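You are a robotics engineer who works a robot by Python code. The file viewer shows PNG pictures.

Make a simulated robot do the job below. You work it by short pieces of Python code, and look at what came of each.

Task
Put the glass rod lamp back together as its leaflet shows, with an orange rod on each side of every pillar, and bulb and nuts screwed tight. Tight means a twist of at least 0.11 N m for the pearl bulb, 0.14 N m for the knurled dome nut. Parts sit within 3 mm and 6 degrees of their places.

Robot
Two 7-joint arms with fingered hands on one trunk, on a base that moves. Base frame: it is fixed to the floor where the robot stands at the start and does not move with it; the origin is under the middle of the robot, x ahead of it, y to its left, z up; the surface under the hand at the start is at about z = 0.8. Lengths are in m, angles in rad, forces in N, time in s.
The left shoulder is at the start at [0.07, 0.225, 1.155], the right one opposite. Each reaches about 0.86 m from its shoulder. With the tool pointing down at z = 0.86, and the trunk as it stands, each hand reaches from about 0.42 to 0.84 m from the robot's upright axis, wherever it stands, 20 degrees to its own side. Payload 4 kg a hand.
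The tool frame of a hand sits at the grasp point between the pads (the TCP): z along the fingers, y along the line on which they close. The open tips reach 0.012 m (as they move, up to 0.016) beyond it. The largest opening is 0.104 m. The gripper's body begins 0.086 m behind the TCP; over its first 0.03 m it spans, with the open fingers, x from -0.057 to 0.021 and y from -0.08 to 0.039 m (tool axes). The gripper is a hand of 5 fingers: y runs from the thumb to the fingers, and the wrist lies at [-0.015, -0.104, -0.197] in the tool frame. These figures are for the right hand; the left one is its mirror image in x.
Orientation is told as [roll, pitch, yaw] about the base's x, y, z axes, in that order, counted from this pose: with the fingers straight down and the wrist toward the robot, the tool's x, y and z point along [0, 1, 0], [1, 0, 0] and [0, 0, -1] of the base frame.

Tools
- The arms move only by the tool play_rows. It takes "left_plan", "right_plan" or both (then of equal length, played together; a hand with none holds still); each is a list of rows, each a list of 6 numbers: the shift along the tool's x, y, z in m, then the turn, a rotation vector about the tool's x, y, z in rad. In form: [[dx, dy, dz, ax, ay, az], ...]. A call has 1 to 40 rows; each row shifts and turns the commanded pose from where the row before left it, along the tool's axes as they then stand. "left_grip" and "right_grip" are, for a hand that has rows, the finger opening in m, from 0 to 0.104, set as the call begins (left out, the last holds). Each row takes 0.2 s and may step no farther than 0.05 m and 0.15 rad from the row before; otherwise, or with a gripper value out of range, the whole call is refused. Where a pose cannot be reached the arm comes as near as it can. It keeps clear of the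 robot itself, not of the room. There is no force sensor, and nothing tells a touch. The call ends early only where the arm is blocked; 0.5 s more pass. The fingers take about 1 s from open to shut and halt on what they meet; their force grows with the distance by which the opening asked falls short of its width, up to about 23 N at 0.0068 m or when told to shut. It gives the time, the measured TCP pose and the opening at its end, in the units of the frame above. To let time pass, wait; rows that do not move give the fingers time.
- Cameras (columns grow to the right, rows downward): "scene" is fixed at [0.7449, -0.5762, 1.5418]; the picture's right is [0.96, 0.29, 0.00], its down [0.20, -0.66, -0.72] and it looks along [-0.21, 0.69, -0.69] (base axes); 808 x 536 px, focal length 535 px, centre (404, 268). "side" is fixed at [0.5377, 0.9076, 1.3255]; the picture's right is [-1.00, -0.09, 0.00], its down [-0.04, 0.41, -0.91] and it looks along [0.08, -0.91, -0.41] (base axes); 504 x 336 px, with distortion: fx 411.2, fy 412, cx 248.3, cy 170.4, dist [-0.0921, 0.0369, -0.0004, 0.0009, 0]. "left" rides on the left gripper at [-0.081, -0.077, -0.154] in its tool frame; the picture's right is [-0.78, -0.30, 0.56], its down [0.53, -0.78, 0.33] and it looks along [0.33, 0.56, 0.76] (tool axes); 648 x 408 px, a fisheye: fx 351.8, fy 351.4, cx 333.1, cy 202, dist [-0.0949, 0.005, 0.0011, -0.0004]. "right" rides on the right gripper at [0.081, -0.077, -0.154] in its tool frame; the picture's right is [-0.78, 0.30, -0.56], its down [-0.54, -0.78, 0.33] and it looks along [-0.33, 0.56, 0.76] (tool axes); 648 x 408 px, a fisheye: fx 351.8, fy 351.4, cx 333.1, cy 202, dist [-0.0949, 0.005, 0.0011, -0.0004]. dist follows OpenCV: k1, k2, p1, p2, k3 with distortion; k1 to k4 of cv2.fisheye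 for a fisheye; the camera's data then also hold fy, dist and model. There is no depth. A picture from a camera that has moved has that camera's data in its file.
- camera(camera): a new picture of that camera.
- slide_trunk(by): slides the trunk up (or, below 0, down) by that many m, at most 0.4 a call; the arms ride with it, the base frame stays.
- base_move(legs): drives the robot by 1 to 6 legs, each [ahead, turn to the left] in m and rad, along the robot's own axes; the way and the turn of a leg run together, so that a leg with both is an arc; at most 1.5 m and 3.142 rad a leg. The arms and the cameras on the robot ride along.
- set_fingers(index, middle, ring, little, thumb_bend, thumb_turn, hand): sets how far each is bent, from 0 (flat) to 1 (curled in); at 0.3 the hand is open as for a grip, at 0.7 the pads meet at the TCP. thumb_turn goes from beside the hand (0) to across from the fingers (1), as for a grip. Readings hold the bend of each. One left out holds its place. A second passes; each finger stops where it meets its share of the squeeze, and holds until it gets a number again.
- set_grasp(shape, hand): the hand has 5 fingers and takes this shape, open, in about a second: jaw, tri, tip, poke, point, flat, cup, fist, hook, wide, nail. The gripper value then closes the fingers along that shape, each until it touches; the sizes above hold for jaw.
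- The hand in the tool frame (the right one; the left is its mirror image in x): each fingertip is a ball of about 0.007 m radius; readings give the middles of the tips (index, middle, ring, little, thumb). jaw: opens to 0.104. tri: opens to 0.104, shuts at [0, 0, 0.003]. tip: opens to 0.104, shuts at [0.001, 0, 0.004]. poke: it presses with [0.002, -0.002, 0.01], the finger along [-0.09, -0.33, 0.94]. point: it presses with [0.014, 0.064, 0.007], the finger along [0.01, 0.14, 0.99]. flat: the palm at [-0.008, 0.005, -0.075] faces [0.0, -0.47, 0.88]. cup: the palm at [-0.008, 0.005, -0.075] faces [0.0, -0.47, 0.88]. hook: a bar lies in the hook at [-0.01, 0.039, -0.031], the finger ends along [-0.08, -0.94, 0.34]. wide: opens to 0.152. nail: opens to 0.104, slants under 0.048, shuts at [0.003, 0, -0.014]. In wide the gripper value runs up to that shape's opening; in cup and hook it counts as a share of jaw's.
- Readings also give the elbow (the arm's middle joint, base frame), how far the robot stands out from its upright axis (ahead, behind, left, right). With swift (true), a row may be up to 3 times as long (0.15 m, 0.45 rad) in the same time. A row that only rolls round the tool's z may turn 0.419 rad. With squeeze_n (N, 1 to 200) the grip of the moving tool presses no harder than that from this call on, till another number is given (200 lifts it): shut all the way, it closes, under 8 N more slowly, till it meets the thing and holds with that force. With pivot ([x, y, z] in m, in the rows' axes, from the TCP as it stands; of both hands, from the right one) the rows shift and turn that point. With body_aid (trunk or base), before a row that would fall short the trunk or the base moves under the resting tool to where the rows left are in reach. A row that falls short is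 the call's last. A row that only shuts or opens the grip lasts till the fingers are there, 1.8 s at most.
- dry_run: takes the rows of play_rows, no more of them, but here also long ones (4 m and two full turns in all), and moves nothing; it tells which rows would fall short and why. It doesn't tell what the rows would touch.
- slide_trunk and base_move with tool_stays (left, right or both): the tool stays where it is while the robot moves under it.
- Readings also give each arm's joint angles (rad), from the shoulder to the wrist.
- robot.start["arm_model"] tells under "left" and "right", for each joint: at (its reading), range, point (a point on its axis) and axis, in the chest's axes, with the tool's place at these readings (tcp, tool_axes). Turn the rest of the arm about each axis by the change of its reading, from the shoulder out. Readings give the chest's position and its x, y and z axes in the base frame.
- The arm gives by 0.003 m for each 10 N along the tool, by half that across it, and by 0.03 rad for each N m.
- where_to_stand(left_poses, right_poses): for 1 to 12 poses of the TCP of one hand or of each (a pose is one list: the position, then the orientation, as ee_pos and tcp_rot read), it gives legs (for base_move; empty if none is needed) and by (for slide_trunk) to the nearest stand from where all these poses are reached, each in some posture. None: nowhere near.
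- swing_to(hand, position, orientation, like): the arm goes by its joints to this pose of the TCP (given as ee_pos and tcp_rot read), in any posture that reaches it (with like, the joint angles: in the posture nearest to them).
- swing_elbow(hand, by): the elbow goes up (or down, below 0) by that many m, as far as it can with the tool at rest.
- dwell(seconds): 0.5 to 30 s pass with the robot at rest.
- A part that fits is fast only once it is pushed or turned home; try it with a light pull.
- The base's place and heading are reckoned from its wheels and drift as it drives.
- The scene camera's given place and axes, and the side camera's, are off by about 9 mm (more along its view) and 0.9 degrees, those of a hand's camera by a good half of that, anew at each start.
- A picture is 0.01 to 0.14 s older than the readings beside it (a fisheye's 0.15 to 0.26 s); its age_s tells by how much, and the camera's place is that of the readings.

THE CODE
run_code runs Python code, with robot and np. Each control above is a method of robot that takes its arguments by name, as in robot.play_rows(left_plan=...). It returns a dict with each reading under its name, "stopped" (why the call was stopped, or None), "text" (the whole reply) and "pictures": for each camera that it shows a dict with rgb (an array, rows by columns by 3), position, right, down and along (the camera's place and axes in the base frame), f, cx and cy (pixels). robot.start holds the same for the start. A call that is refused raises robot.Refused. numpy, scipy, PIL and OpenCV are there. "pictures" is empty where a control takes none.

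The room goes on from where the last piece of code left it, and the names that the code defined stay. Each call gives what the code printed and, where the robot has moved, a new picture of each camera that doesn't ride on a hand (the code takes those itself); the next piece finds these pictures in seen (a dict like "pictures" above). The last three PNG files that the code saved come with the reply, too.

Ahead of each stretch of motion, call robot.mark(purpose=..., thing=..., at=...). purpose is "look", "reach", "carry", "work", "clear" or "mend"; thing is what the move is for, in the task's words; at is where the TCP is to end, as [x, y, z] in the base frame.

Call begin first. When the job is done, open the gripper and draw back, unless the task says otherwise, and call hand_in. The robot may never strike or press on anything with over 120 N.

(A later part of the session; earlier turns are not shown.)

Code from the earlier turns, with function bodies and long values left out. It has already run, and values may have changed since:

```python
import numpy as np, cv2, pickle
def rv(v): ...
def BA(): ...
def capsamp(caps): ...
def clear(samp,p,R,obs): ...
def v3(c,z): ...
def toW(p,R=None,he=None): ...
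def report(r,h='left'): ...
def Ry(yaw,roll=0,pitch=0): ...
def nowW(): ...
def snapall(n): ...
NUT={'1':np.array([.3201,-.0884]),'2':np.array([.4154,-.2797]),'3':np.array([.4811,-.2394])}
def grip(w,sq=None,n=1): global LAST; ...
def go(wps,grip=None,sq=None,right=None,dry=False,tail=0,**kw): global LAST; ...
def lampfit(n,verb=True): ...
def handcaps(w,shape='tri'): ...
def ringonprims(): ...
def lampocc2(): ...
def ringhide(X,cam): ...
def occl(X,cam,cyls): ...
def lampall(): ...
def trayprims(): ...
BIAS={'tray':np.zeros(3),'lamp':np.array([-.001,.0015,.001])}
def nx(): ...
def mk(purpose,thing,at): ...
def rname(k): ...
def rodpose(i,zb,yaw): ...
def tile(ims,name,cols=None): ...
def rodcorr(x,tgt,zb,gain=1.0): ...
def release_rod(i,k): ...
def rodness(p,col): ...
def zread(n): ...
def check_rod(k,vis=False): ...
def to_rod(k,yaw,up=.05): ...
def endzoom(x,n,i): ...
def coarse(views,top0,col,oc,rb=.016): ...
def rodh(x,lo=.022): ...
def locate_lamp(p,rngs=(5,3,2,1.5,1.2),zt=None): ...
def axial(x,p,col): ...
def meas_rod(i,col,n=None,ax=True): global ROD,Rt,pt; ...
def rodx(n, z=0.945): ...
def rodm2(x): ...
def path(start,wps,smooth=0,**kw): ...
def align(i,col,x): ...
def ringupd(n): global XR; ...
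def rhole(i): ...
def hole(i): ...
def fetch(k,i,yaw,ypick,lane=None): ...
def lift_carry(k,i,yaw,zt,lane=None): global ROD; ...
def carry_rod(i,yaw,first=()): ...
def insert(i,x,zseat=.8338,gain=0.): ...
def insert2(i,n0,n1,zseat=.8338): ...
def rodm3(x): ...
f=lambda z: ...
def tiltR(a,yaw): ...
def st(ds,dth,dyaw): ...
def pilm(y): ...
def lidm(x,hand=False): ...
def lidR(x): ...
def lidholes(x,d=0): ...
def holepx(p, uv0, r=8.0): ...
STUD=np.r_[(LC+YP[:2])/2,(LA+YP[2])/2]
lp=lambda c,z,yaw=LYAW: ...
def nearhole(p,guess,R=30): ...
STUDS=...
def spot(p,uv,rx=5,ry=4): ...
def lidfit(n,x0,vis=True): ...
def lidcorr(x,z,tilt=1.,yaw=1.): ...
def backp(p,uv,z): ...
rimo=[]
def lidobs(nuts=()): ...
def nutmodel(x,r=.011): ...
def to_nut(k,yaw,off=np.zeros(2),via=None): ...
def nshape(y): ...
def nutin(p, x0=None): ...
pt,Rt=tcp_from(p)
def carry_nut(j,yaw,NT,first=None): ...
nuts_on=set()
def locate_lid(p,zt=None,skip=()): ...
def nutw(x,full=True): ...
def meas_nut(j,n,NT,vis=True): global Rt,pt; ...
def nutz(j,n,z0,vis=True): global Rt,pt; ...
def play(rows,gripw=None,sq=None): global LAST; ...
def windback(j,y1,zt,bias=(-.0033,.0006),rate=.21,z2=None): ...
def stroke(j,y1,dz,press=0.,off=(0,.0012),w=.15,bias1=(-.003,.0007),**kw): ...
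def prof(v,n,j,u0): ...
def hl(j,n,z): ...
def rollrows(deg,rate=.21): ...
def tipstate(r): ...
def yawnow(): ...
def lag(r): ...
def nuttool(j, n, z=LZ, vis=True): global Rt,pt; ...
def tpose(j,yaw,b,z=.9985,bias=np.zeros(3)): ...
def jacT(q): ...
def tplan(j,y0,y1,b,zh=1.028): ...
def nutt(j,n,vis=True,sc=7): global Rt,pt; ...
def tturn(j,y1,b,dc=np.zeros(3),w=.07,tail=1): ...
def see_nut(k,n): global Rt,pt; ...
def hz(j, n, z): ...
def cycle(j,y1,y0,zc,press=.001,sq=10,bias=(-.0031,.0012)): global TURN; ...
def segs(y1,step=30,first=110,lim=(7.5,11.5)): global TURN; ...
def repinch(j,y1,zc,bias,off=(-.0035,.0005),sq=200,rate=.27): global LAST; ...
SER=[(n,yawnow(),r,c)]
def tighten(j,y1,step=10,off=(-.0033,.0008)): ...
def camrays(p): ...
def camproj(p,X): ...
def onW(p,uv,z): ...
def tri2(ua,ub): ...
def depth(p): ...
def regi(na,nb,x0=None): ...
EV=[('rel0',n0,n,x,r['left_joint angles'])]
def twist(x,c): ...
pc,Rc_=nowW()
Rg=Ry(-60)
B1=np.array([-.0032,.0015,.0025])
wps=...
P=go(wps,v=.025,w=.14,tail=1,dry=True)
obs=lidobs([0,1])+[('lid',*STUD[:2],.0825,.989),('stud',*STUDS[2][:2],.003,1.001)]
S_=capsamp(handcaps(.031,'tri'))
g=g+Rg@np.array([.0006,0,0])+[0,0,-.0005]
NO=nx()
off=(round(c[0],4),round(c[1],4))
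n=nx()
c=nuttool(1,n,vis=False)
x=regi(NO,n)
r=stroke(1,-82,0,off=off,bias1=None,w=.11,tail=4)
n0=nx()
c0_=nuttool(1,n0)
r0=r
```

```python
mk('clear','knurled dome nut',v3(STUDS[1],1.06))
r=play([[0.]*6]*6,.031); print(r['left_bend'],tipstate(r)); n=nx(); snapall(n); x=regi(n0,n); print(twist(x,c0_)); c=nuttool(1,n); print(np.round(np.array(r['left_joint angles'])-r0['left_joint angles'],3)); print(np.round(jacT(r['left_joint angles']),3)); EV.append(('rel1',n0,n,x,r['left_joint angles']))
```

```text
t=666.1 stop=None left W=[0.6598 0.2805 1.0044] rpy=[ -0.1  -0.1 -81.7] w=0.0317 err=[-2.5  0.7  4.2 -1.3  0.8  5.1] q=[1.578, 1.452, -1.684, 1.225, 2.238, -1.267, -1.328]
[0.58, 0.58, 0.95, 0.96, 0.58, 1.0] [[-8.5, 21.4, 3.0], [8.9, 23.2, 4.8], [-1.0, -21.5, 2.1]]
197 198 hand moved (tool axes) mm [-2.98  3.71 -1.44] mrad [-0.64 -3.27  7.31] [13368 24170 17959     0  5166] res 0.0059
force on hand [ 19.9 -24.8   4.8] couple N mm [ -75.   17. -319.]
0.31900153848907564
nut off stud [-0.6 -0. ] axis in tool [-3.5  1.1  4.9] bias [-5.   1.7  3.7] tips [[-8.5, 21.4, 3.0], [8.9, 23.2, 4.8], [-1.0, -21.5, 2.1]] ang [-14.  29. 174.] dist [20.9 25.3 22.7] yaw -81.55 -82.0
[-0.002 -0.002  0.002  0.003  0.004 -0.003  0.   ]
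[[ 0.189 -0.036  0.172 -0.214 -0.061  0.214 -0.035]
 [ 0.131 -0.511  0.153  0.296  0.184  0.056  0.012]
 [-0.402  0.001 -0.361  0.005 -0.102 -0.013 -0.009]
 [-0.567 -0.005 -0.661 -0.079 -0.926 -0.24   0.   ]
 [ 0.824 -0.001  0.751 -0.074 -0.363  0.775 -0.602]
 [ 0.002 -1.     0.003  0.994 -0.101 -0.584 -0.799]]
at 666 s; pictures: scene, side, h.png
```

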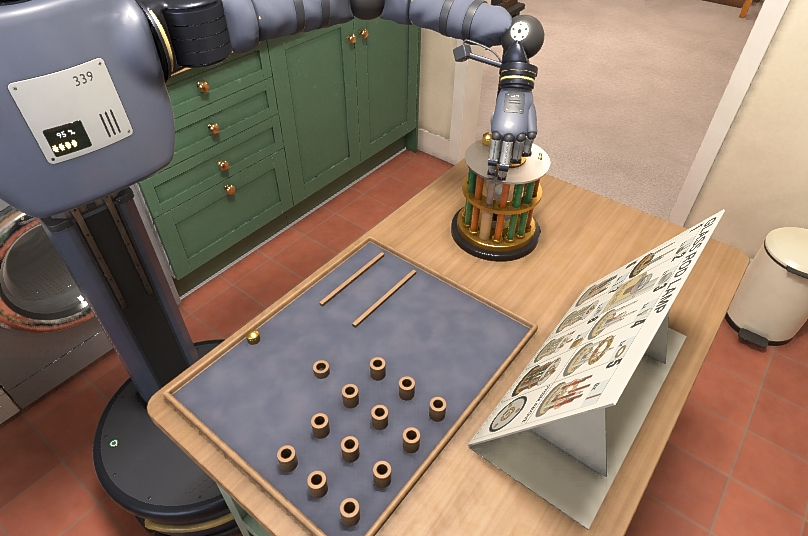

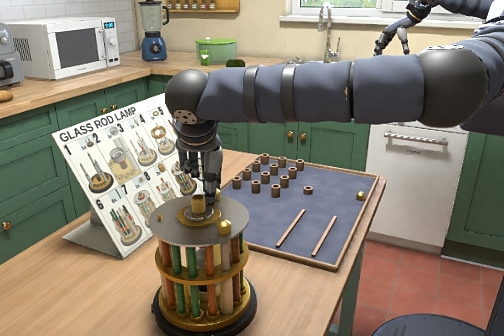

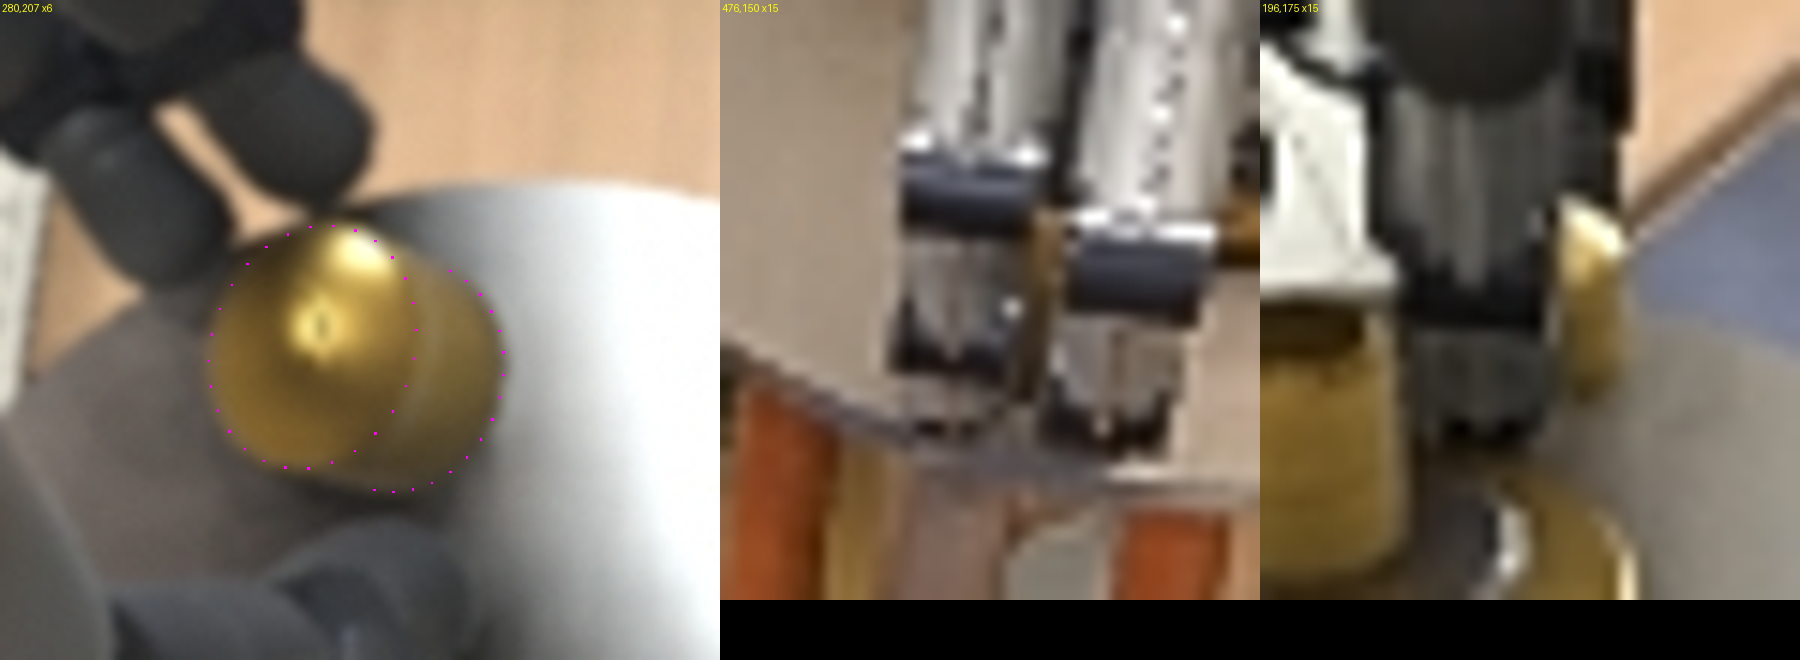

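```python
EVS=[('close1 14N','150','151',[1.78,1.396,-1.936,1.822,.948,-1.597,1.883],(-2.6,2.,2.5),-1,0),
('rel pic5','155','156',[1.719,1.69,-1.829,1.733,1.48,-.818,.097],(-5.8,3.8,2.5),1,0),
('pull','158','159',[1.716,1.686,-1.82,1.744,1.47,-.828,.115],(-.3,1.8,3.2),1,0),
('rel tilt','165','166',[1.526,1.689,-1.805,2.11,.44,-.89,.356],(3.5,-1.,6.5),1,45),
('close0a','181','182',[1.768,1.754,-1.789,1.357,2.077,-1.157,-1.016],(-3.8,4.1,3.8),-1,0),
('close0b','190','191',[1.681,1.415,-1.813,.855,2.276,-1.712,-1.925],(-4.8,4.4,3.5),-1,0),
('rel0b','192','193',[1.642,1.286,-1.81,.704,2.206,-1.902,-2.248],(-3.7,5.3,3.3),1,0),
('close1b','195','196',[1.606,1.58,-1.705,1.446,2.065,-1.011,-.882],(-4.2,4.8,3.4),-1,0),
('rel1b','197','198',[1.58,1.453,-1.685,1.223,2.236,-1.265,-1.328],(-6.8,4.7,3.2),1,0)]
import io,contextlib
DX={}
with contextlib.redirect_stdout(io.StringIO()):
    for e in EVS: DX[e[0]]=regi(e[1],e[2])
def wrench(x,q,r_,sg,b,k,kw,sc=1.):
    J=jacT(q); Cm=sc*np.diag([.15e-3,.15e-3,.3e-3,.03,.03,.03])+J@np.diag([1/k]*4+[1/kw]*3)@J.T
    w=np.linalg.solve(Cm,-sg*x*1e-3); M=w[3:]-np.cross(np.array(r_)*1e-3,w[:3]); Rb=rv([0,np.radians(b),0]); return Rb@w[:3],Rb@M
for k in (1e6,8000,4000,2600,1800):
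    for kw in (1e6,2000,800,400):
        W_=[wrench(DX[e[0]],*e[3:],k,kw) for e in EVS]
        print(int(k),int(kw),'rms tilt couple',round(1000*np.sqrt(np.mean([w[1][:2]**2 for w in W_])),0),'tau',[int(round(-1000*w[1][2])) for w in W_],'Fy',[int(round(w[0][1])) for w in W_])
```

```text
1000000 1000000 rms tilt couple 41.0 tau [7, 109, -12, -46, 112, 250, 284, 231, 317] Fy [-8, -4, 0, 7, -16, -20, -24, -21, -25]
1000000 2000 rms tilt couple 65.0 tau [13, 113, -8, -26, 119, 233, 262, 245, 306] Fy [-7, -3, 0, 5, -15, -18, -21, -19, -22]
1000000 800 rms tilt couple 99.0 tau [19, 117, -4, -5, 125, 214, 238, 259, 293] Fy [-6, -3, 1, 3, -13, -16, -18, -17, -19]
1000000 400 rms tilt couple 137.0 tau [26, 121, -1, 19, 129, 193, 211, 272, 276] Fy [-5, -2, 2, 1, -11, -13, -15, -14, -15]
8000 1000000 rms tilt couple 31.0 tau [23, 82, -24, 13, 55, 188, 216, 171, 204] Fy [-6, -3, 2, 4, -12, -17, -21, -17, -18]
8000 2000 rms tilt couple 51.0 tau [26, 88, -19, 22, 65, 178, 202, 187, 204] Fy [-6, -2, 2, 3, -11, -16, -19, -15, -17]
8000 800 rms tilt couple 81.0 tau [29, 95, -13, 32, 76, 166, 186, 203, 204] Fy [-5, -2, 3, 2, -10, -14, -17, -14, -15]
8000 400 rms tilt couple 117.0 tau [33, 101, -8, 45, 87, 153, 169, 221, 202] Fy [-4, -2, 3, 0, -9, -12, -14, -12, -13]
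4000 1000000 rms tilt couple 26.0 tau [33, 67, -30, 51, 19, 147, 170, 136, 134] Fy [-5, -2, 3, 2, -10, -16, -20, -14, -15]
4000 2000 rms tilt couple 43.0 tau [35, 73, -25, 54, 31, 139, 159, 150, 139] Fy [-5, -2, 3, 1, -9, -14, -18, -13, -13]
4000 800 rms tilt couple 70.0 tau [36, 80, -18, 59, 43, 131, 148, 167, 144] Fy [-4, -2, 3, 1, -9, -13, -16, -12, -12]
4000 400 rms tilt couple 103.0 tau [38, 87, -12, 65, 57, 123, 137, 186, 150] Fy [-4, -1, 4, 0, -8, -11, -13, -10, -11]
2600 1000000 rms tilt couple 24.0 tau [42, 56, -33, 79, -7, 114, 134, 111, 83] Fy [-4, -2, 4, 1, -8, -14, -19, -12, -12]
2600 2000 rms tilt couple 37.0 tau [42, 62, -28, 79, 5, 108, 126, 124, 90] Fy [-4, -1, 4, 0, -8, -13, -17, -11, -11]
2600 800 rms tilt couple 62.0 tau [42, 68, -22, 80, 18, 103, 117, 140, 99] Fy [-4, -1, 4, 0, -7, -12, -15, -10, -10]
2600 400 rms tilt couple 93.0 tau [42, 76, -15, 81, 33, 98, 109, 159, 108] Fy [-3, -1, 4, -1, -7, -10, -13, -9, -9]
1800 1000000 rms tilt couple 23.0 tau [50, 46, -36, 104, -29, 83, 100, 91, 39] Fy [-4, -1, 4, 0, -7, -13, -17, -10, -9]
1800 2000 rms tilt couple 33.0 tau [49, 52, -31, 102, -19, 79, 93, 102, 47] Fy [-4, -1, 4, 0, -7, -12, -16, -10, -9]
1800 800 rms tilt couple 55.0 tau [48, 58, -24, 100, -6, 75, 87, 116, 57] Fy [-3, -1, 4, -1, -6, -11, -14, -9, -8]
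1800 400 rms tilt couple 83.0 tau [47, 65, -17, 97, 10, 72, 82, 134, 69] Fy [-3, -1, 4, -1, -6, -9, -12, -8, -8]
at 666 s; pictures: none, as the robot has not moved
```

```python
mk('look','knurled dome nut',v3(STUDS[1],1.003))
NO=n; r=play([[0.]*6],None,9)
r=robot.set_fingers(thumb_bend=.72,hand='left'); LAST=r; report(r); r=robot.dwell(seconds=.5); LAST=r; report(r); print(r['left_bend'],tipstate(r))
n=nx(); snapall(n); c=nuttool(1,n); x=regi(NO,n); q=r['left_joint angles']
T_=np.array(r['left_fingertips'][4])*1000; u=T_[:2]-1000*c[:2]; u/=np.linalg.norm(u); cp=np.r_[1000*c[:2]+10*u,T_[2]]; print('contact',cp)
for k in (1e6,8000,4000,2600,1800):
    for kw in (1e6,1000):
        F,M=wrench(x,q,cp,-1,0,k,kw); print(int(k),int(kw),'F',np.round(F,1),'left-over couple',np.round(1000*M))
```

```text
t=666.7 stop=None left W=[0.6592 0.2804 1.0034] rpy=[  0.1  -0.1 -81.7] w=0.0293 err=[-3.1  0.6  3.2 -1.  -1.2  5.1] q=[1.578, 1.454, -1.684, 1.23, 2.236, -1.265, -1.325]
t=667.9 stop=None left W=[0.6605 0.283  1.002 ] rpy=[ -0.1  -0.1 -81.7] w=0.0216 err=[-1.8  3.2  1.8 -1.3  0.8  5.1] q=[1.576, 1.454, -1.684, 1.227, 2.238, -1.265, -1.33]
t=668.4 stop=None left W=[0.6597 0.2833 1.0022] rpy=[  0.1  -0.1 -81.7] w=0.0205 err=[-2.6  3.5  2.  -1.  -1.2  5.1] q=[1.576, 1.454, -1.684, 1.223, 2.238, -1.267, -1.33]
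[0.58, 0.58, 0.95, 0.96, 0.68, 1.0] [[-8.5, 21.4, 3.0], [8.9, 23.2, 4.8], [2.2, -11.6, 3.6]]
nut off stud [-0.8  0.7] axis in tool [-4.4  3.4  2.8] bias [-4.5  4.8  1.6] tips [[-8.5, 21.4, 3.0], [8.9, 23.2, 4.8], [2.2, -11.6, 3.6]] ang [-13.  34. 156.] dist [18.5 23.9 16.4] yaw -81.55 -82.0
198 199 hand moved (tool axes) mm [ 0.49 -2.59  1.2 ] mrad [ 0.2   0.16 -1.13] [14287 24712 17264     0  4919] res 0.0069
contact [-0.3867 -5.7429  3.6   ]
1000000 1000000 F [  3.3 -17.2   4. ] left-over couple [-33.  -8. -62.]
1000000 1000 F [  2.4 -13.6   3. ] left-over couple [-116.  -37.  -76.]
8000 1000000 F [  3.4 -12.8   3.2] left-over couple [-35.   7. -16.]
8000 1000 F [  2.5 -10.7   2.6] left-over couple [-100.  -23.  -33.]
4000 1000000 F [  3.4 -10.2   2.8] left-over couple [-36.  15.  12.]
4000 1000 F [ 2.5 -8.8  2.3] left-over couple [-90. -14.  -5.]
2600 1000000 F [ 3.3 -8.4  2.5] left-over couple [-36.  20.  33.]
2600 1000 F [ 2.5 -7.4  2.1] left-over couple [-83.  -7.  16.]
1800 1000000 F [ 3.2 -6.8  2.3] left-over couple [-36.  25.  51.]
1800 1000 F [ 2.5 -6.1  2. ] left-over couple [-76.  -1.  36.]
at 668 s; pictures: scene, side, h.png
```

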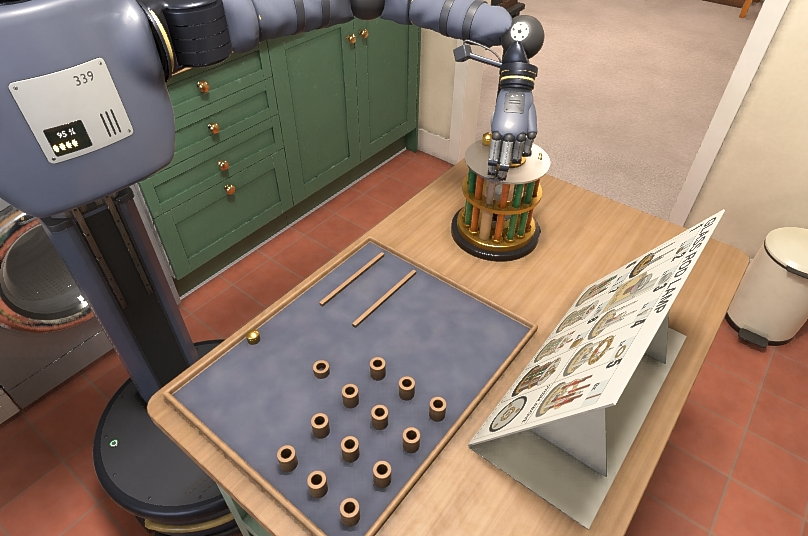

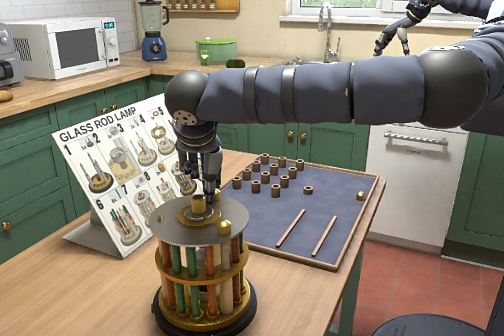

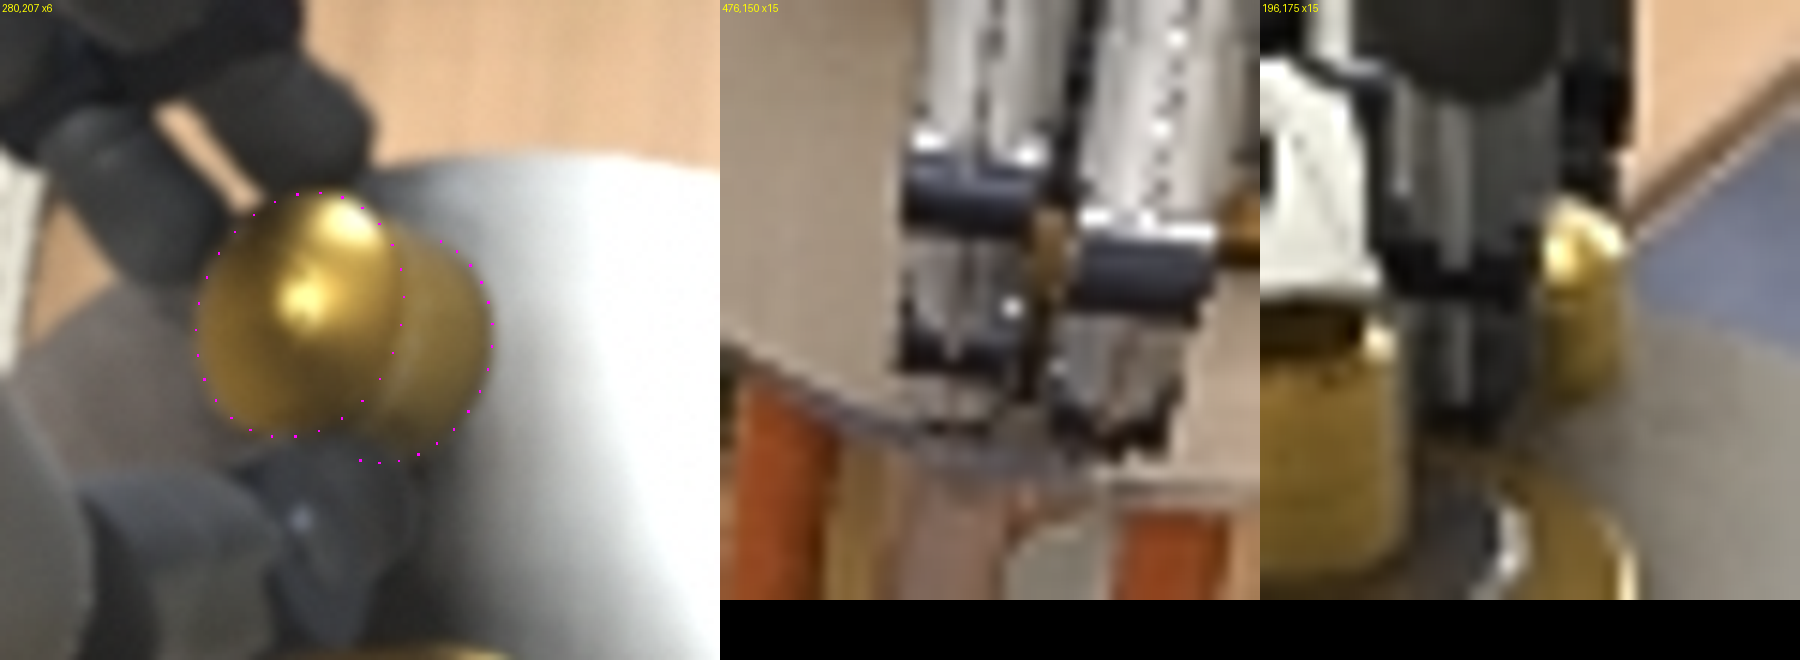

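```python
NT_=n; r=robot.set_fingers(thumb_bend=.58,hand='left'); r=robot.dwell(seconds=.6); LAST=r; report(r); print(r['left_bend'],tipstate(r))
n=nx(); snapall(n); c=nuttool(1,n,vis=False); x=regi(NT_,n); regi(NO,n); x2=regi('197',n)
for k in (1e6,8000,5000,4000,3200,2600):
    for kw in (1e6,2000):
        F,M=wrench(x,q,cp,1,0,k,kw); F2,M2=wrench(x2,q,(-6.8,4.7,3.2),1,0,k,kw); print(int(k),int(kw),'F',np.round(F,1),'left-over couple',np.round(1000*M),'| pinch',np.round(F2,1),np.round(1000*M2))
```

```text
t=670.2 stop=None left W=[0.6593 0.2807 1.0033] rpy=[  0.2  -0.1 -81.7] w=0.0301 err=[-3.   0.9  3.1 -0.8 -3.1  5.1] q=[1.578, 1.454, -1.684, 1.229, 2.236, -1.265, -1.326]
[0.58, 0.58, 0.95, 0.96, 0.58, 1.0] [[-8.5, 21.4, 3.0], [8.9, 23.2, 4.8], [0.4, -22.1, 3.3]]
nut off stud [-0.8  0.3] axis in tool [-3.  -0.6  4.5] bias [-5.3  0.3  3.3] tips [[-8.5, 21.4, 3.0], [8.9, 23.2, 4.8], [0.4, -22.1, 3.3]] ang [-14.  27. 171.] dist [22.6 26.6 21.8] yaw -81.53 -82.0
199 200 hand moved (tool axes) mm [-0.98  4.13 -0.82] mrad [-1.28 -0.8   1.74] [13968 24254 17029     0  4912] res 0.0062
198 200 hand moved (tool axes) mm [-0.49  1.57  0.44] mrad [-1.24 -0.57  0.64] [14287 24712 17264     0  4919] res 0.0049
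197 200 hand moved (tool axes) mm [-3.49  5.26 -1.04] mrad [-1.85 -3.9   7.93] [13368 24170 17959     0  5166] res 0.0059
1000000 1000000 F [  6.5 -27.5   2.7] left-over couple [ -41.    2. -105.] | pinch [ 23.2 -35.    3.5] [ -67.   32. -392.]
1000000 2000 F [  5.6 -24.4   1.9] left-over couple [-112.  -26. -115.] | pinch [ 19.8 -31.1   2.3] [-148.  -35. -380.]
8000 1000000 F [  6.3 -20.7   1.9] left-over couple [-36.  18. -28.] | pinch [ 21.7 -26.3   3.2] [ -46.   41. -236.]
8000 2000 F [  5.4 -18.9   1.4] left-over couple [-91. -10. -40.] | pinch [ 18.6 -24.    2.3] [-112.  -22. -239.]
5000 1000000 F [  6.1 -18.    1.7] left-over couple [-33.  23.   3.] | pinch [ 20.9 -22.8   3.2] [ -37.   42. -173.]
5000 2000 F [  5.2 -16.7   1.2] left-over couple [-82.  -4.  -9.] | pinch [ 18.  -21.1   2.4] [ -97.  -18. -180.]
4000 1000000 F [  6.  -16.6   1.6] left-over couple [-31.  25.  21.] | pinch [ 20.3 -21.    3.2] [ -32.   42. -139.]
4000 2000 F [  5.1 -15.4   1.1] left-over couple [-77.  -0.   8.] | pinch [ 17.6 -19.5   2.4] [ -88.  -17. -148.]
3200 1000000 F [  5.8 -15.1   1.5] left-over couple [-29.  28.  39.] | pinch [ 19.8 -19.    3.3] [ -27.   42. -104.]
3200 2000 F [  5.  -14.2   1.1] left-over couple [-71.   3.  26.] | pinch [ 17.2 -17.8   2.5] [ -79.  -15. -114.]
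2600 1000000 F [  5.6 -13.7   1.4] left-over couple [-27.  30.  56.] | pinch [ 19.1 -17.2   3.3] [-22.  41. -69.]
2600 2000 F [  4.9 -12.9   1. ] left-over couple [-65.   6.  44.] | pinch [ 16.7 -16.2   2.6] [-70. -14. -81.]
at 670 s; pictures: scene, side
```

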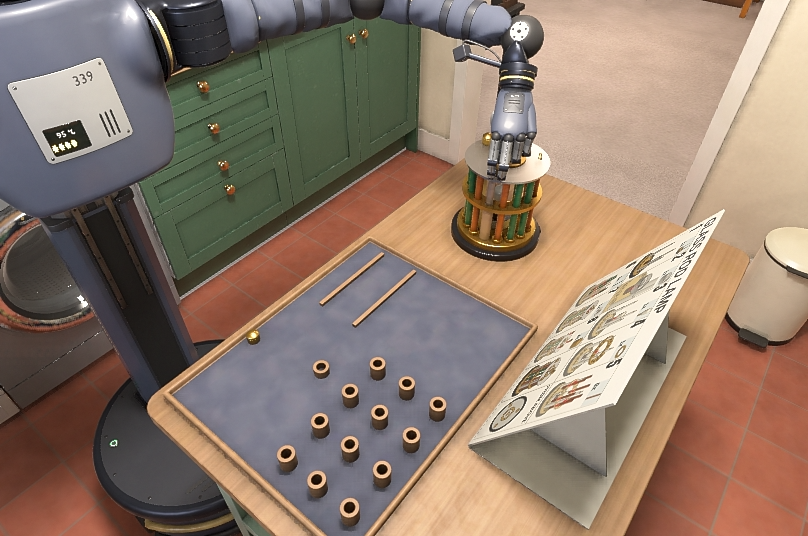

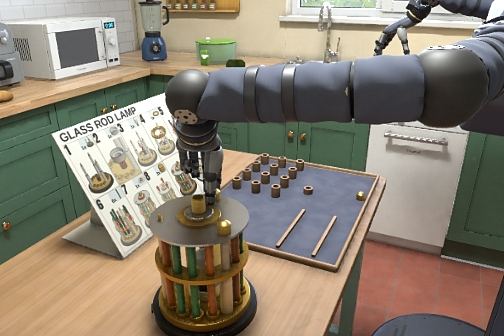

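```python
def tw(x,q,c,sg=1):
    F,M=wrench(x,q,np.r_[1000*np.array(c[:2]),3.3],sg,0,5000,1e6); print('force on hand',np.round(F,1),'couple',np.round(1000*M)); return round(-M[2],3)
print('stud 0',tw(DX['rel0b'],EVS[6][3],(-.0037,.0053)))
mk('work','knurled dome nut',v3(STUDS[1],1.003)); NO=n
print(robot.dry_run(left_plan=rollrows(-26,.2))['text'][:90])
play([[0.]*6],None,200); r=robot.set_fingers(index=.76,thumb_bend=.76,hand='left'); LAST=r; report(r); print(r['left_bend'],tipstate(r))
r=stroke(1,-104,0,off=(-.003,0),bias1=None,w=.11,tail=4); n0=nx(); snapall(n0); c0_=nuttool(1,n0); lampfit(n0); r0=r
```

```text
force on hand [  0.3 -20.4   1.3] couple [   5.    0. -186.]
stud 0 0.186
every row is in reach
left fingertips at the last pose, as now bent (base frame): [[0.651,
t=670.9 stop=None left W=[0.6605 0.2767 1.0038] rpy=[  0.2  -0.3 -81.9] w=0.0356 err=[-1.9 -3.1  3.6 -4.7 -3.7  1.1] q=[1.578, 1.45, -1.684, 1.229, 2.239, -1.264, -1.326]
t=672.2 stop=None left W=[0.6607 0.2829 1.0028] rpy=[  0.1  -0.2 -81.7] w=0.0145 err=[-1.6  3.1  2.6 -3.  -1.4  6.1] q=[1.578, 1.454, -1.684, 1.225, 2.238, -1.265, -1.326]
[0.64, 0.58, 0.95, 0.96, 0.68, 1.0] [[-6.8, 17.5, 3.2], [8.9, 23.2, 4.8], [2.1, -12.1, 3.3]]
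t=674.2 stop=None left W=[0.6613 0.2818 1.0023] rpy=[   0.2   -0.1 -103.7] w=0.0144 err=[-0.9  3.1  2.1 -2.1 -3.7  6. ] q=[1.545, 1.307, -1.649, 1.004, 2.265, -1.545, -1.695]
nut off stud [-0.1  0.1] axis in tool [-5.2  3.3  3.3] bias [-1.9  3.4  2.1] tips [[-5.9, 17.2, 3.1], [8.9, 23.2, 4.8], [-2.1, -11.6, 4.2]] ang [ -3.  35. 168.] dist [13.9 24.4 15.2] yaw -103.45 -104.0
lamp moved by [-0.5 -0.5] mm -0.67 deg
at 674 s; pictures: scene, side, h.png
```

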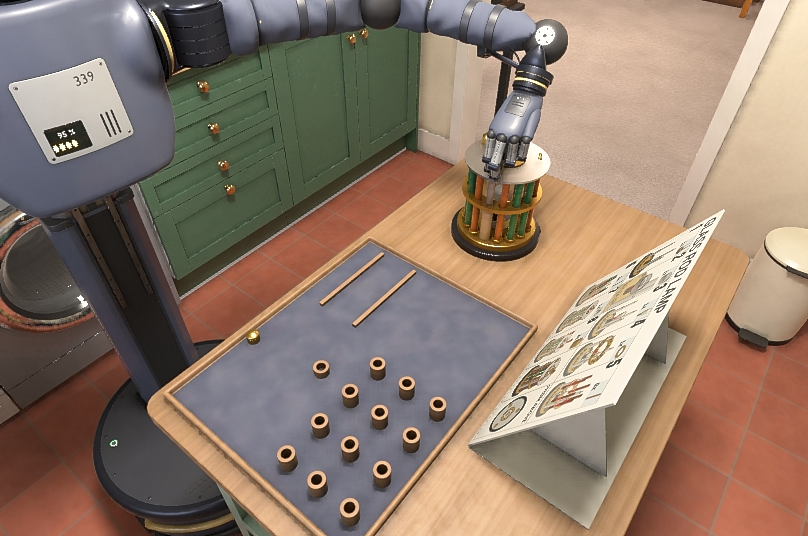

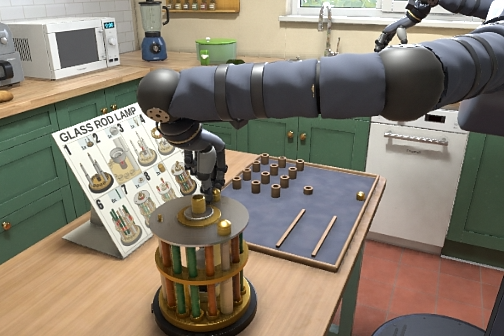

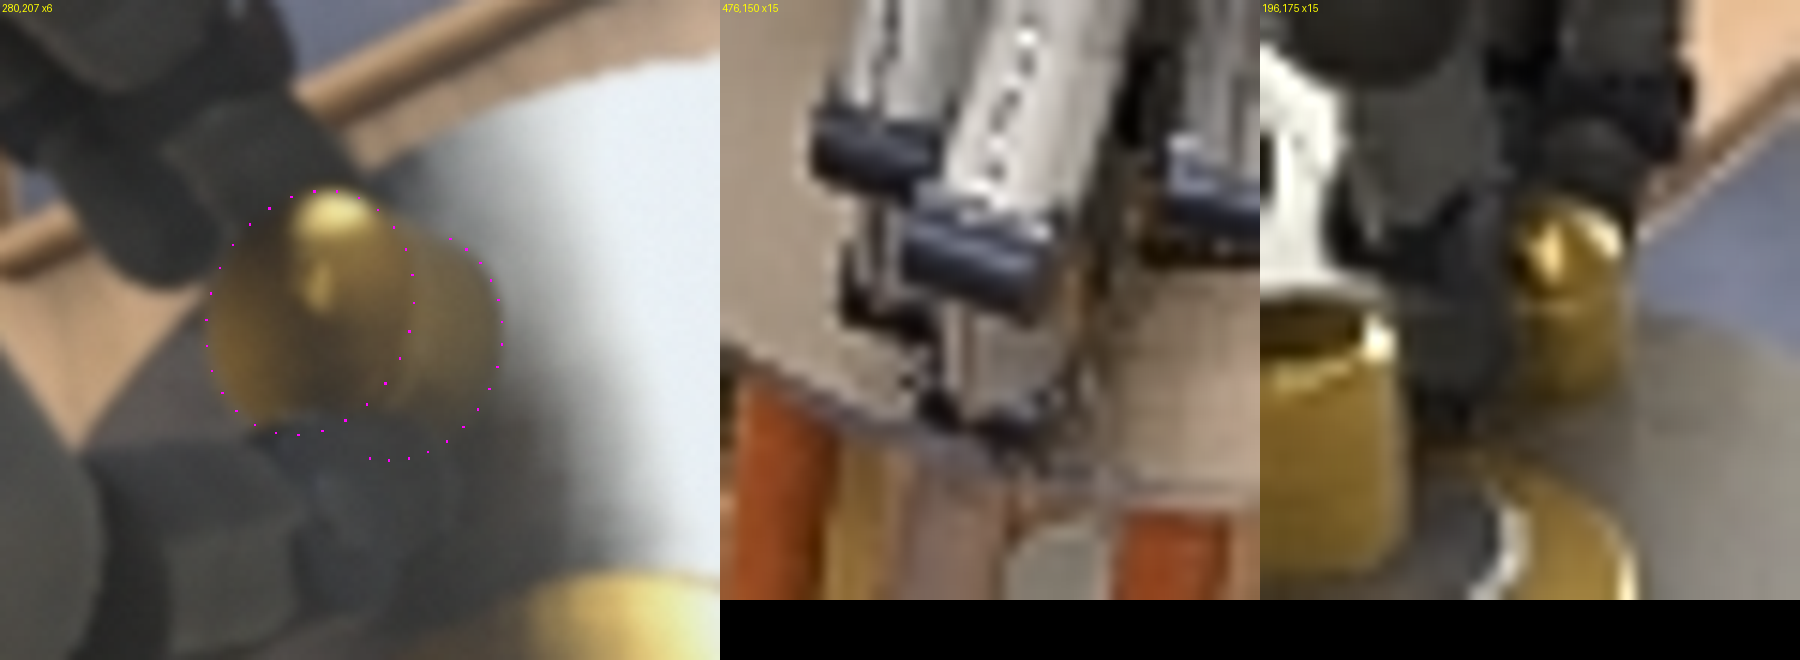

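```python
mk('clear','knurled dome nut',v3(STUDS[1],1.06))
r=play([[0.]*6]*9,.031); print(r['left_bend'],tipstate(r)); n=nx(); snapall(n); x=regi(n0,n); print(tw(x,r['left_joint angles'],c0_)); c=nuttool(1,n,vis=False); lampfit(n)
```

```text
t=676.3 stop=None left W=[0.6575 0.2788 1.0042] rpy=[   0.2   -0.1 -104.1] w=0.0313 err=[-4.7  0.2  4.  -2.1 -3.6 -2. ] q=[1.545, 1.309, -1.651, 1.012, 2.267, -1.546, -1.693]
[0.58, 0.58, 0.95, 0.96, 0.58, 1.0] [[-7.5, 22.0, 4.4], [8.3, 22.2, 3.7], [-1.2, -22.7, 2.5]]
201 202 hand moved (tool axes) mm [-2.55  3.16 -0.58] mrad [-0.31 -1.65  8.47] [25968 23365  4566     0  9102] res 0.0079
force on hand [ 16.8 -16.2   2.7] couple [ -51.  -35. -241.]
0.241
nut off stud [-0.2  0.2] axis in tool [-2.   0.6  4.9] bias [-5.6  1.7  3.7] tips [[-7.5, 22.0, 4.4], [8.3, 22.2, 3.7], [-1.2, -22.7, 2.5]] ang [-14.  26. 178.] dist [22.1 23.9 23.3] yaw -103.76 -104.0
lamp moved by [-0.4 -0.4] mm -0.58 deg
at 676 s; pictures: scene, side
```

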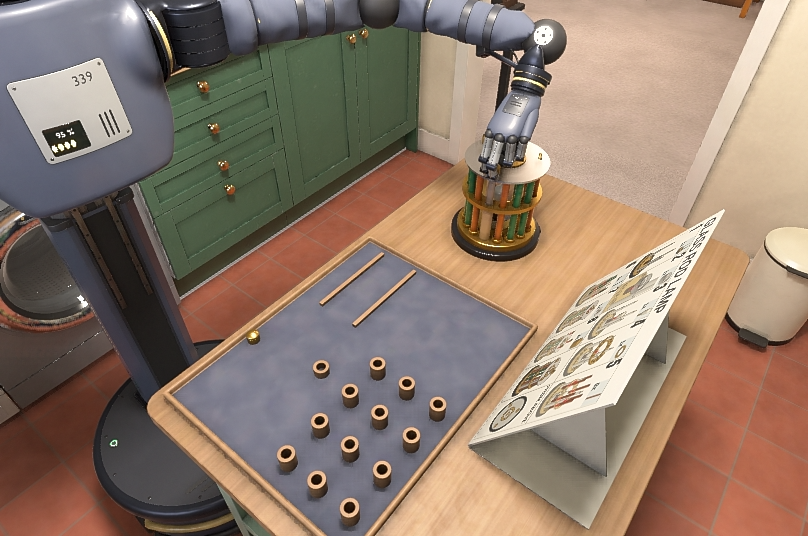

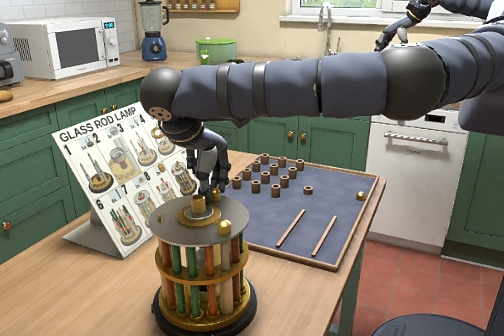

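```python
pc,Rc_=nowW(); Rg=Ry(-100); o1=np.array([.932,-.363]); BT=np.array([-.003,.0007,.001]); g1=v3(NUT['1']+.0012*o1,.8217)-BT
wps=[(pc+[0,0,.016],Rc_,.012),(pc+[-.006,-.02,.038],Rc_,.025),(v3([.585,.14],1.03),Ry(-102)),(v3([.44,-.02],.95),Ry(-101)),(g1+[.012,.006,.07],Rg,.03),(g1+[0,0,.024],Rg,.012)]
P=go(wps,v=.045,w=.14,tail=2,dry=True); go(wps+[(g1,Rg,.007)],v=.045,w=.14,dry=True)
S_=capsamp(handcaps(.031,'tri')); obs=lidobs([0,1])+[('lid',*STUD[:2],.0825,.989)]
print([clear(S_,toW(*q)[0]+B1,toW(*q)[1],obs)[0] for q in P[:10]])
for oo in (0,.001,.002): print(oo,clear(S_,v3(NUT['1']+oo*o1,.8217),Rg,rimo))
```

```text
23 rows every row is in reach
24 rows every row is in reach
[0.0038, 0.0062, 0.0158, 0.0268, 0.0613, 0.0981, 0.1315, 0.1654, 0.1845, 0.2092]
0 (0.0012, 't3', 'rim')
0.001 (0.0022, 't3', 'rim')
0.002 (0.0032, 't3', 'rim')
at 676 s; pictures: scene, side
```

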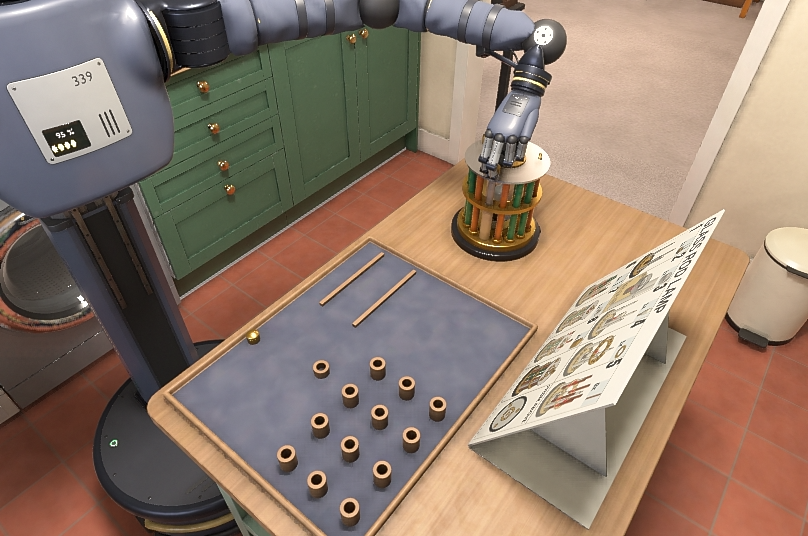

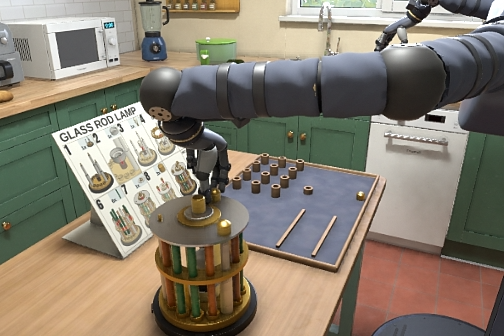

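```python
cl=[(clear(S_,v3(NUT['1']+.001*o1,.8217),Ry(y),rimo),y) for y in range(-116,-95,2)]; print(cl); YP=max(cl)[1]; Rg=Ry(YP)
wps=[(pc+[0,0,.016],Rc_,.012),(pc+[-.006,-.02,.038],Rc_,.025),(v3([.585,.14],1.03),Ry(-104)),(v3([.44,-.02],.95),Rg),(g1+[.012,.006,.07],Rg,.03),(g1+[0,0,.024],Rg,.012)]
mk('reach','knurled dome nut',g1); go(wps,v=.045,w=.14,tail=3); n=nx(); snapall(n); yn,b=see_nut('1',n)
```

```text
[((-0.003, 'i3', 'rim'), -116), ((-0.0023, 'i3', 'rim'), -114), ((-0.0015, 'i3', 'rim'), -112), ((-0.0007, 'i3', 'rim'), -110), ((0.0001, 'i3', 'rim'), -108), ((0.001, 'i3', 'rim'), -106), ((0.0018, 'i3', 'rim'), -104), ((0.0026, 'i3', 'rim'), -102), ((0.0022, 't3', 'rim'), -100), ((0.0014, 't3', 'rim'), -98), ((0.0007, 't3', 'rim'), -96)]
t=681.2 stop=None left W=[ 0.3206 -0.0871  0.8467] rpy=[   0.4   -0.  -101.9] w=0.0318 err=[-3.6  2.4  2.  -1.7 -6.9  2.1] q=[1.173, 0.862, -1.855, 2.229, 0.813, -0.661, 0.271]
  fit [(13, 0.21)]
  fit [(41, 0.24)]
cam [ 0.3  0.1 -0.4 -0.   0.2  0. ] nut [ 0.3208 -0.0886  0.011   0.0152] vs [ 0.3201 -0.0884] bias [-3.5  2.5  0.9]
at 681 s; pictures: scene, side, h.png
```

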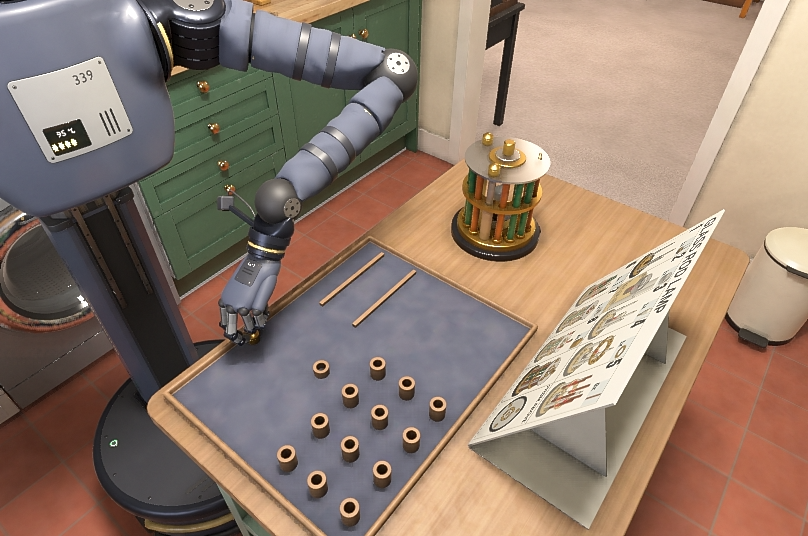

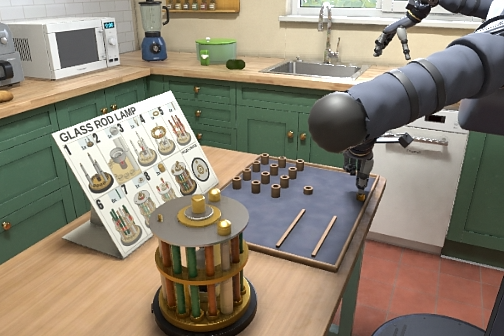

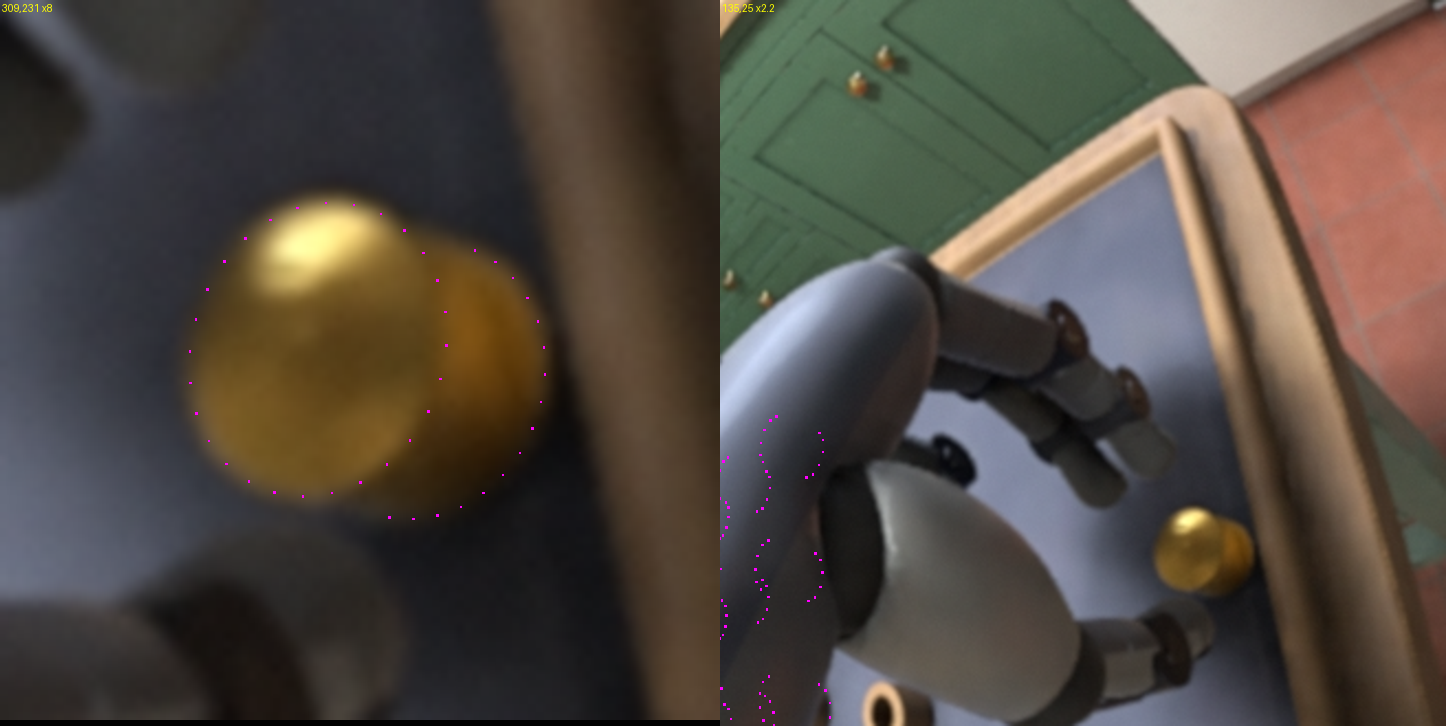

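```python
NUT['1']=yn; BT=np.array([-.0034,.0022,.0014]); g1=v3(yn+.0009*o1,.8219)-BT
go([(g1+[0,0,.012],Rg,.008),(g1+[0,0,.004],Rg,.007),(g1,Rg,.005)],v=.008)
r=grip(0,8,n=2); n=nx(); snapall(n); y2,b=see_nut('1',n); print(tipstate(r),zread(n),'nut in tool',np.round(1000*(v3(y2,.808)-pt)@Rt,1))
```

```text
t=682.6 stop=None left W=[ 0.3226 -0.0898  0.8222] rpy=[   0.4   -0.  -101.9] w=0.0318 err=[-2.4  1.3  1.7 -1.7 -6.9  2.1] q=[1.147, 0.834, -1.887, 2.173, 0.764, -0.62, 0.286]
t=684.9 stop=None left W=[ 0.3229 -0.0898  0.822 ] rpy=[   0.4   -0.  -101.9] w=0.0147 err=[-2.1  1.3  1.5 -1.7 -6.9  2.1] q=[1.147, 0.834, -1.887, 2.173, 0.766, -0.618, 0.284]
  tips [[-0.0088, 0.0147, 0.0039], [0.0086, 0.0124, 0.0049], [0.0251, -0.0062, -0.0648], [0.0368, -0.0075, -0.0695], [0.0008, -0.0148, 0.0032]] [0.64, 0.66, 1.0, 1.0, 0.64, 1.0]
  fit [(2, 0.05)]
  fit [(35, 0.37)]
cam [ 0.1  1.  -0.4  0.2  0.1  0.3] nut [ 0.3214 -0.0911  0.011   0.0154] vs [ 0.3208 -0.0886] bias [-1.7  1.3  1.2]
[[-8.8, 14.7, 3.9], [8.6, 12.4, 4.9], [0.8, -14.8, 3.2]] 0.8218429650296832 nut in tool [-1.8  1.7 13.7]
at 685 s; pictures: scene, side, h.png
```

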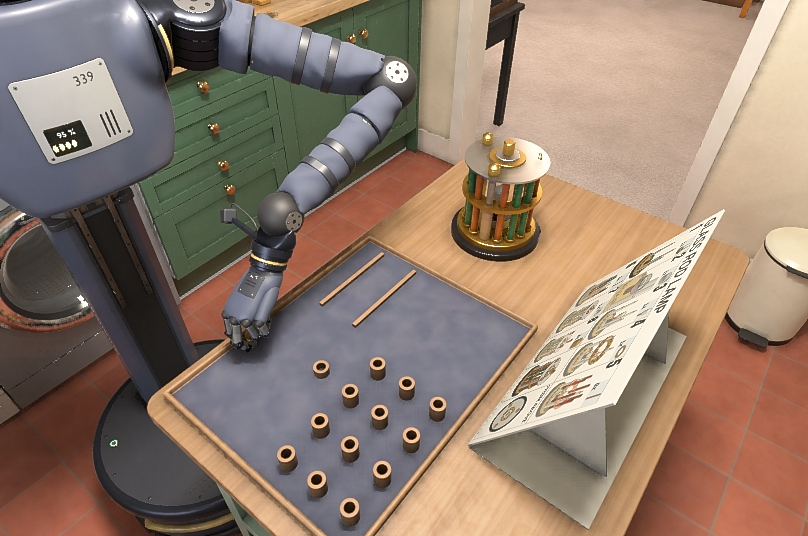

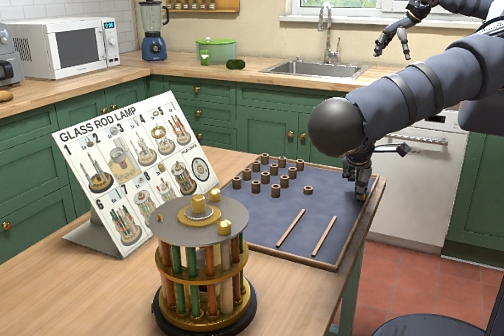

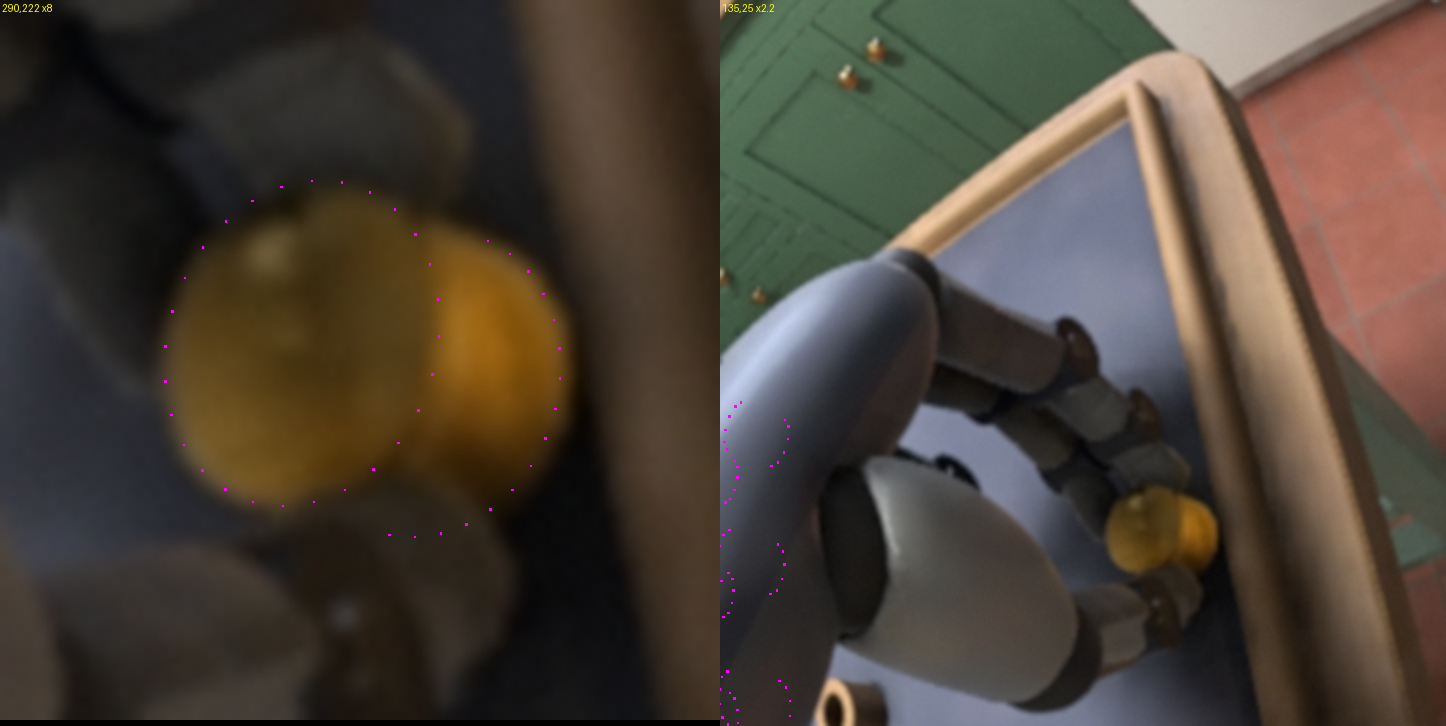

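```python
NT=np.array([-.0012,.0012,.0138]); pc,Rc_=nowW(); BIAS['lamp']=np.array([-.003,.002,.002])
def carry3(yaw):
    Rg=Ry(yaw); g=v3(STUDS[2],1.0055)-Rg@NT-BIAS['lamp']; y0=YP
    return g,[(pc+[0,0,.012],Rc_,.006),(pc+[.008,-.002,.05],Rc_,.025),(v3([.43,-.04],.95),Ry(y0+25)),(v3([.57,.08],1.025),Ry(y0+(yaw-y0)*.38)),(v3([.69,.23],1.06),Ry(y0+(yaw-y0)*.7)),(v3(g,1.055),Rg),(g+[0,0,.012],Rg,.02),(g,Rg,.008)]
for yaw in (140,130,122,115):
    g,wps=carry3(yaw); print(yaw,end=' '); 
    try: P=go(wps,v=.045,w=.145,tail=2,dry=True)
    except Exception as e: print(str(e)[:200])
```

```text
140 39 rows left hand would fall short: row 34 (row 34: joint 4, 6 at its end (1 is at the shoulder); short by 0.007 m and 0.052 rad; no clear posture reaches the last pose from here; it does with the base 0.1 m ahead and 0.0 to the left; it does with the tool turned by [-0.332, -0.401, 0.0] rad about the base axes; with body_aid the robot looks for a place from which the rows are in reach)
130 38 rows every row is in reach
122 37 rows every row is in reach
115 36 rows every row is in reach
at 685 s; pictures: scene, side
```

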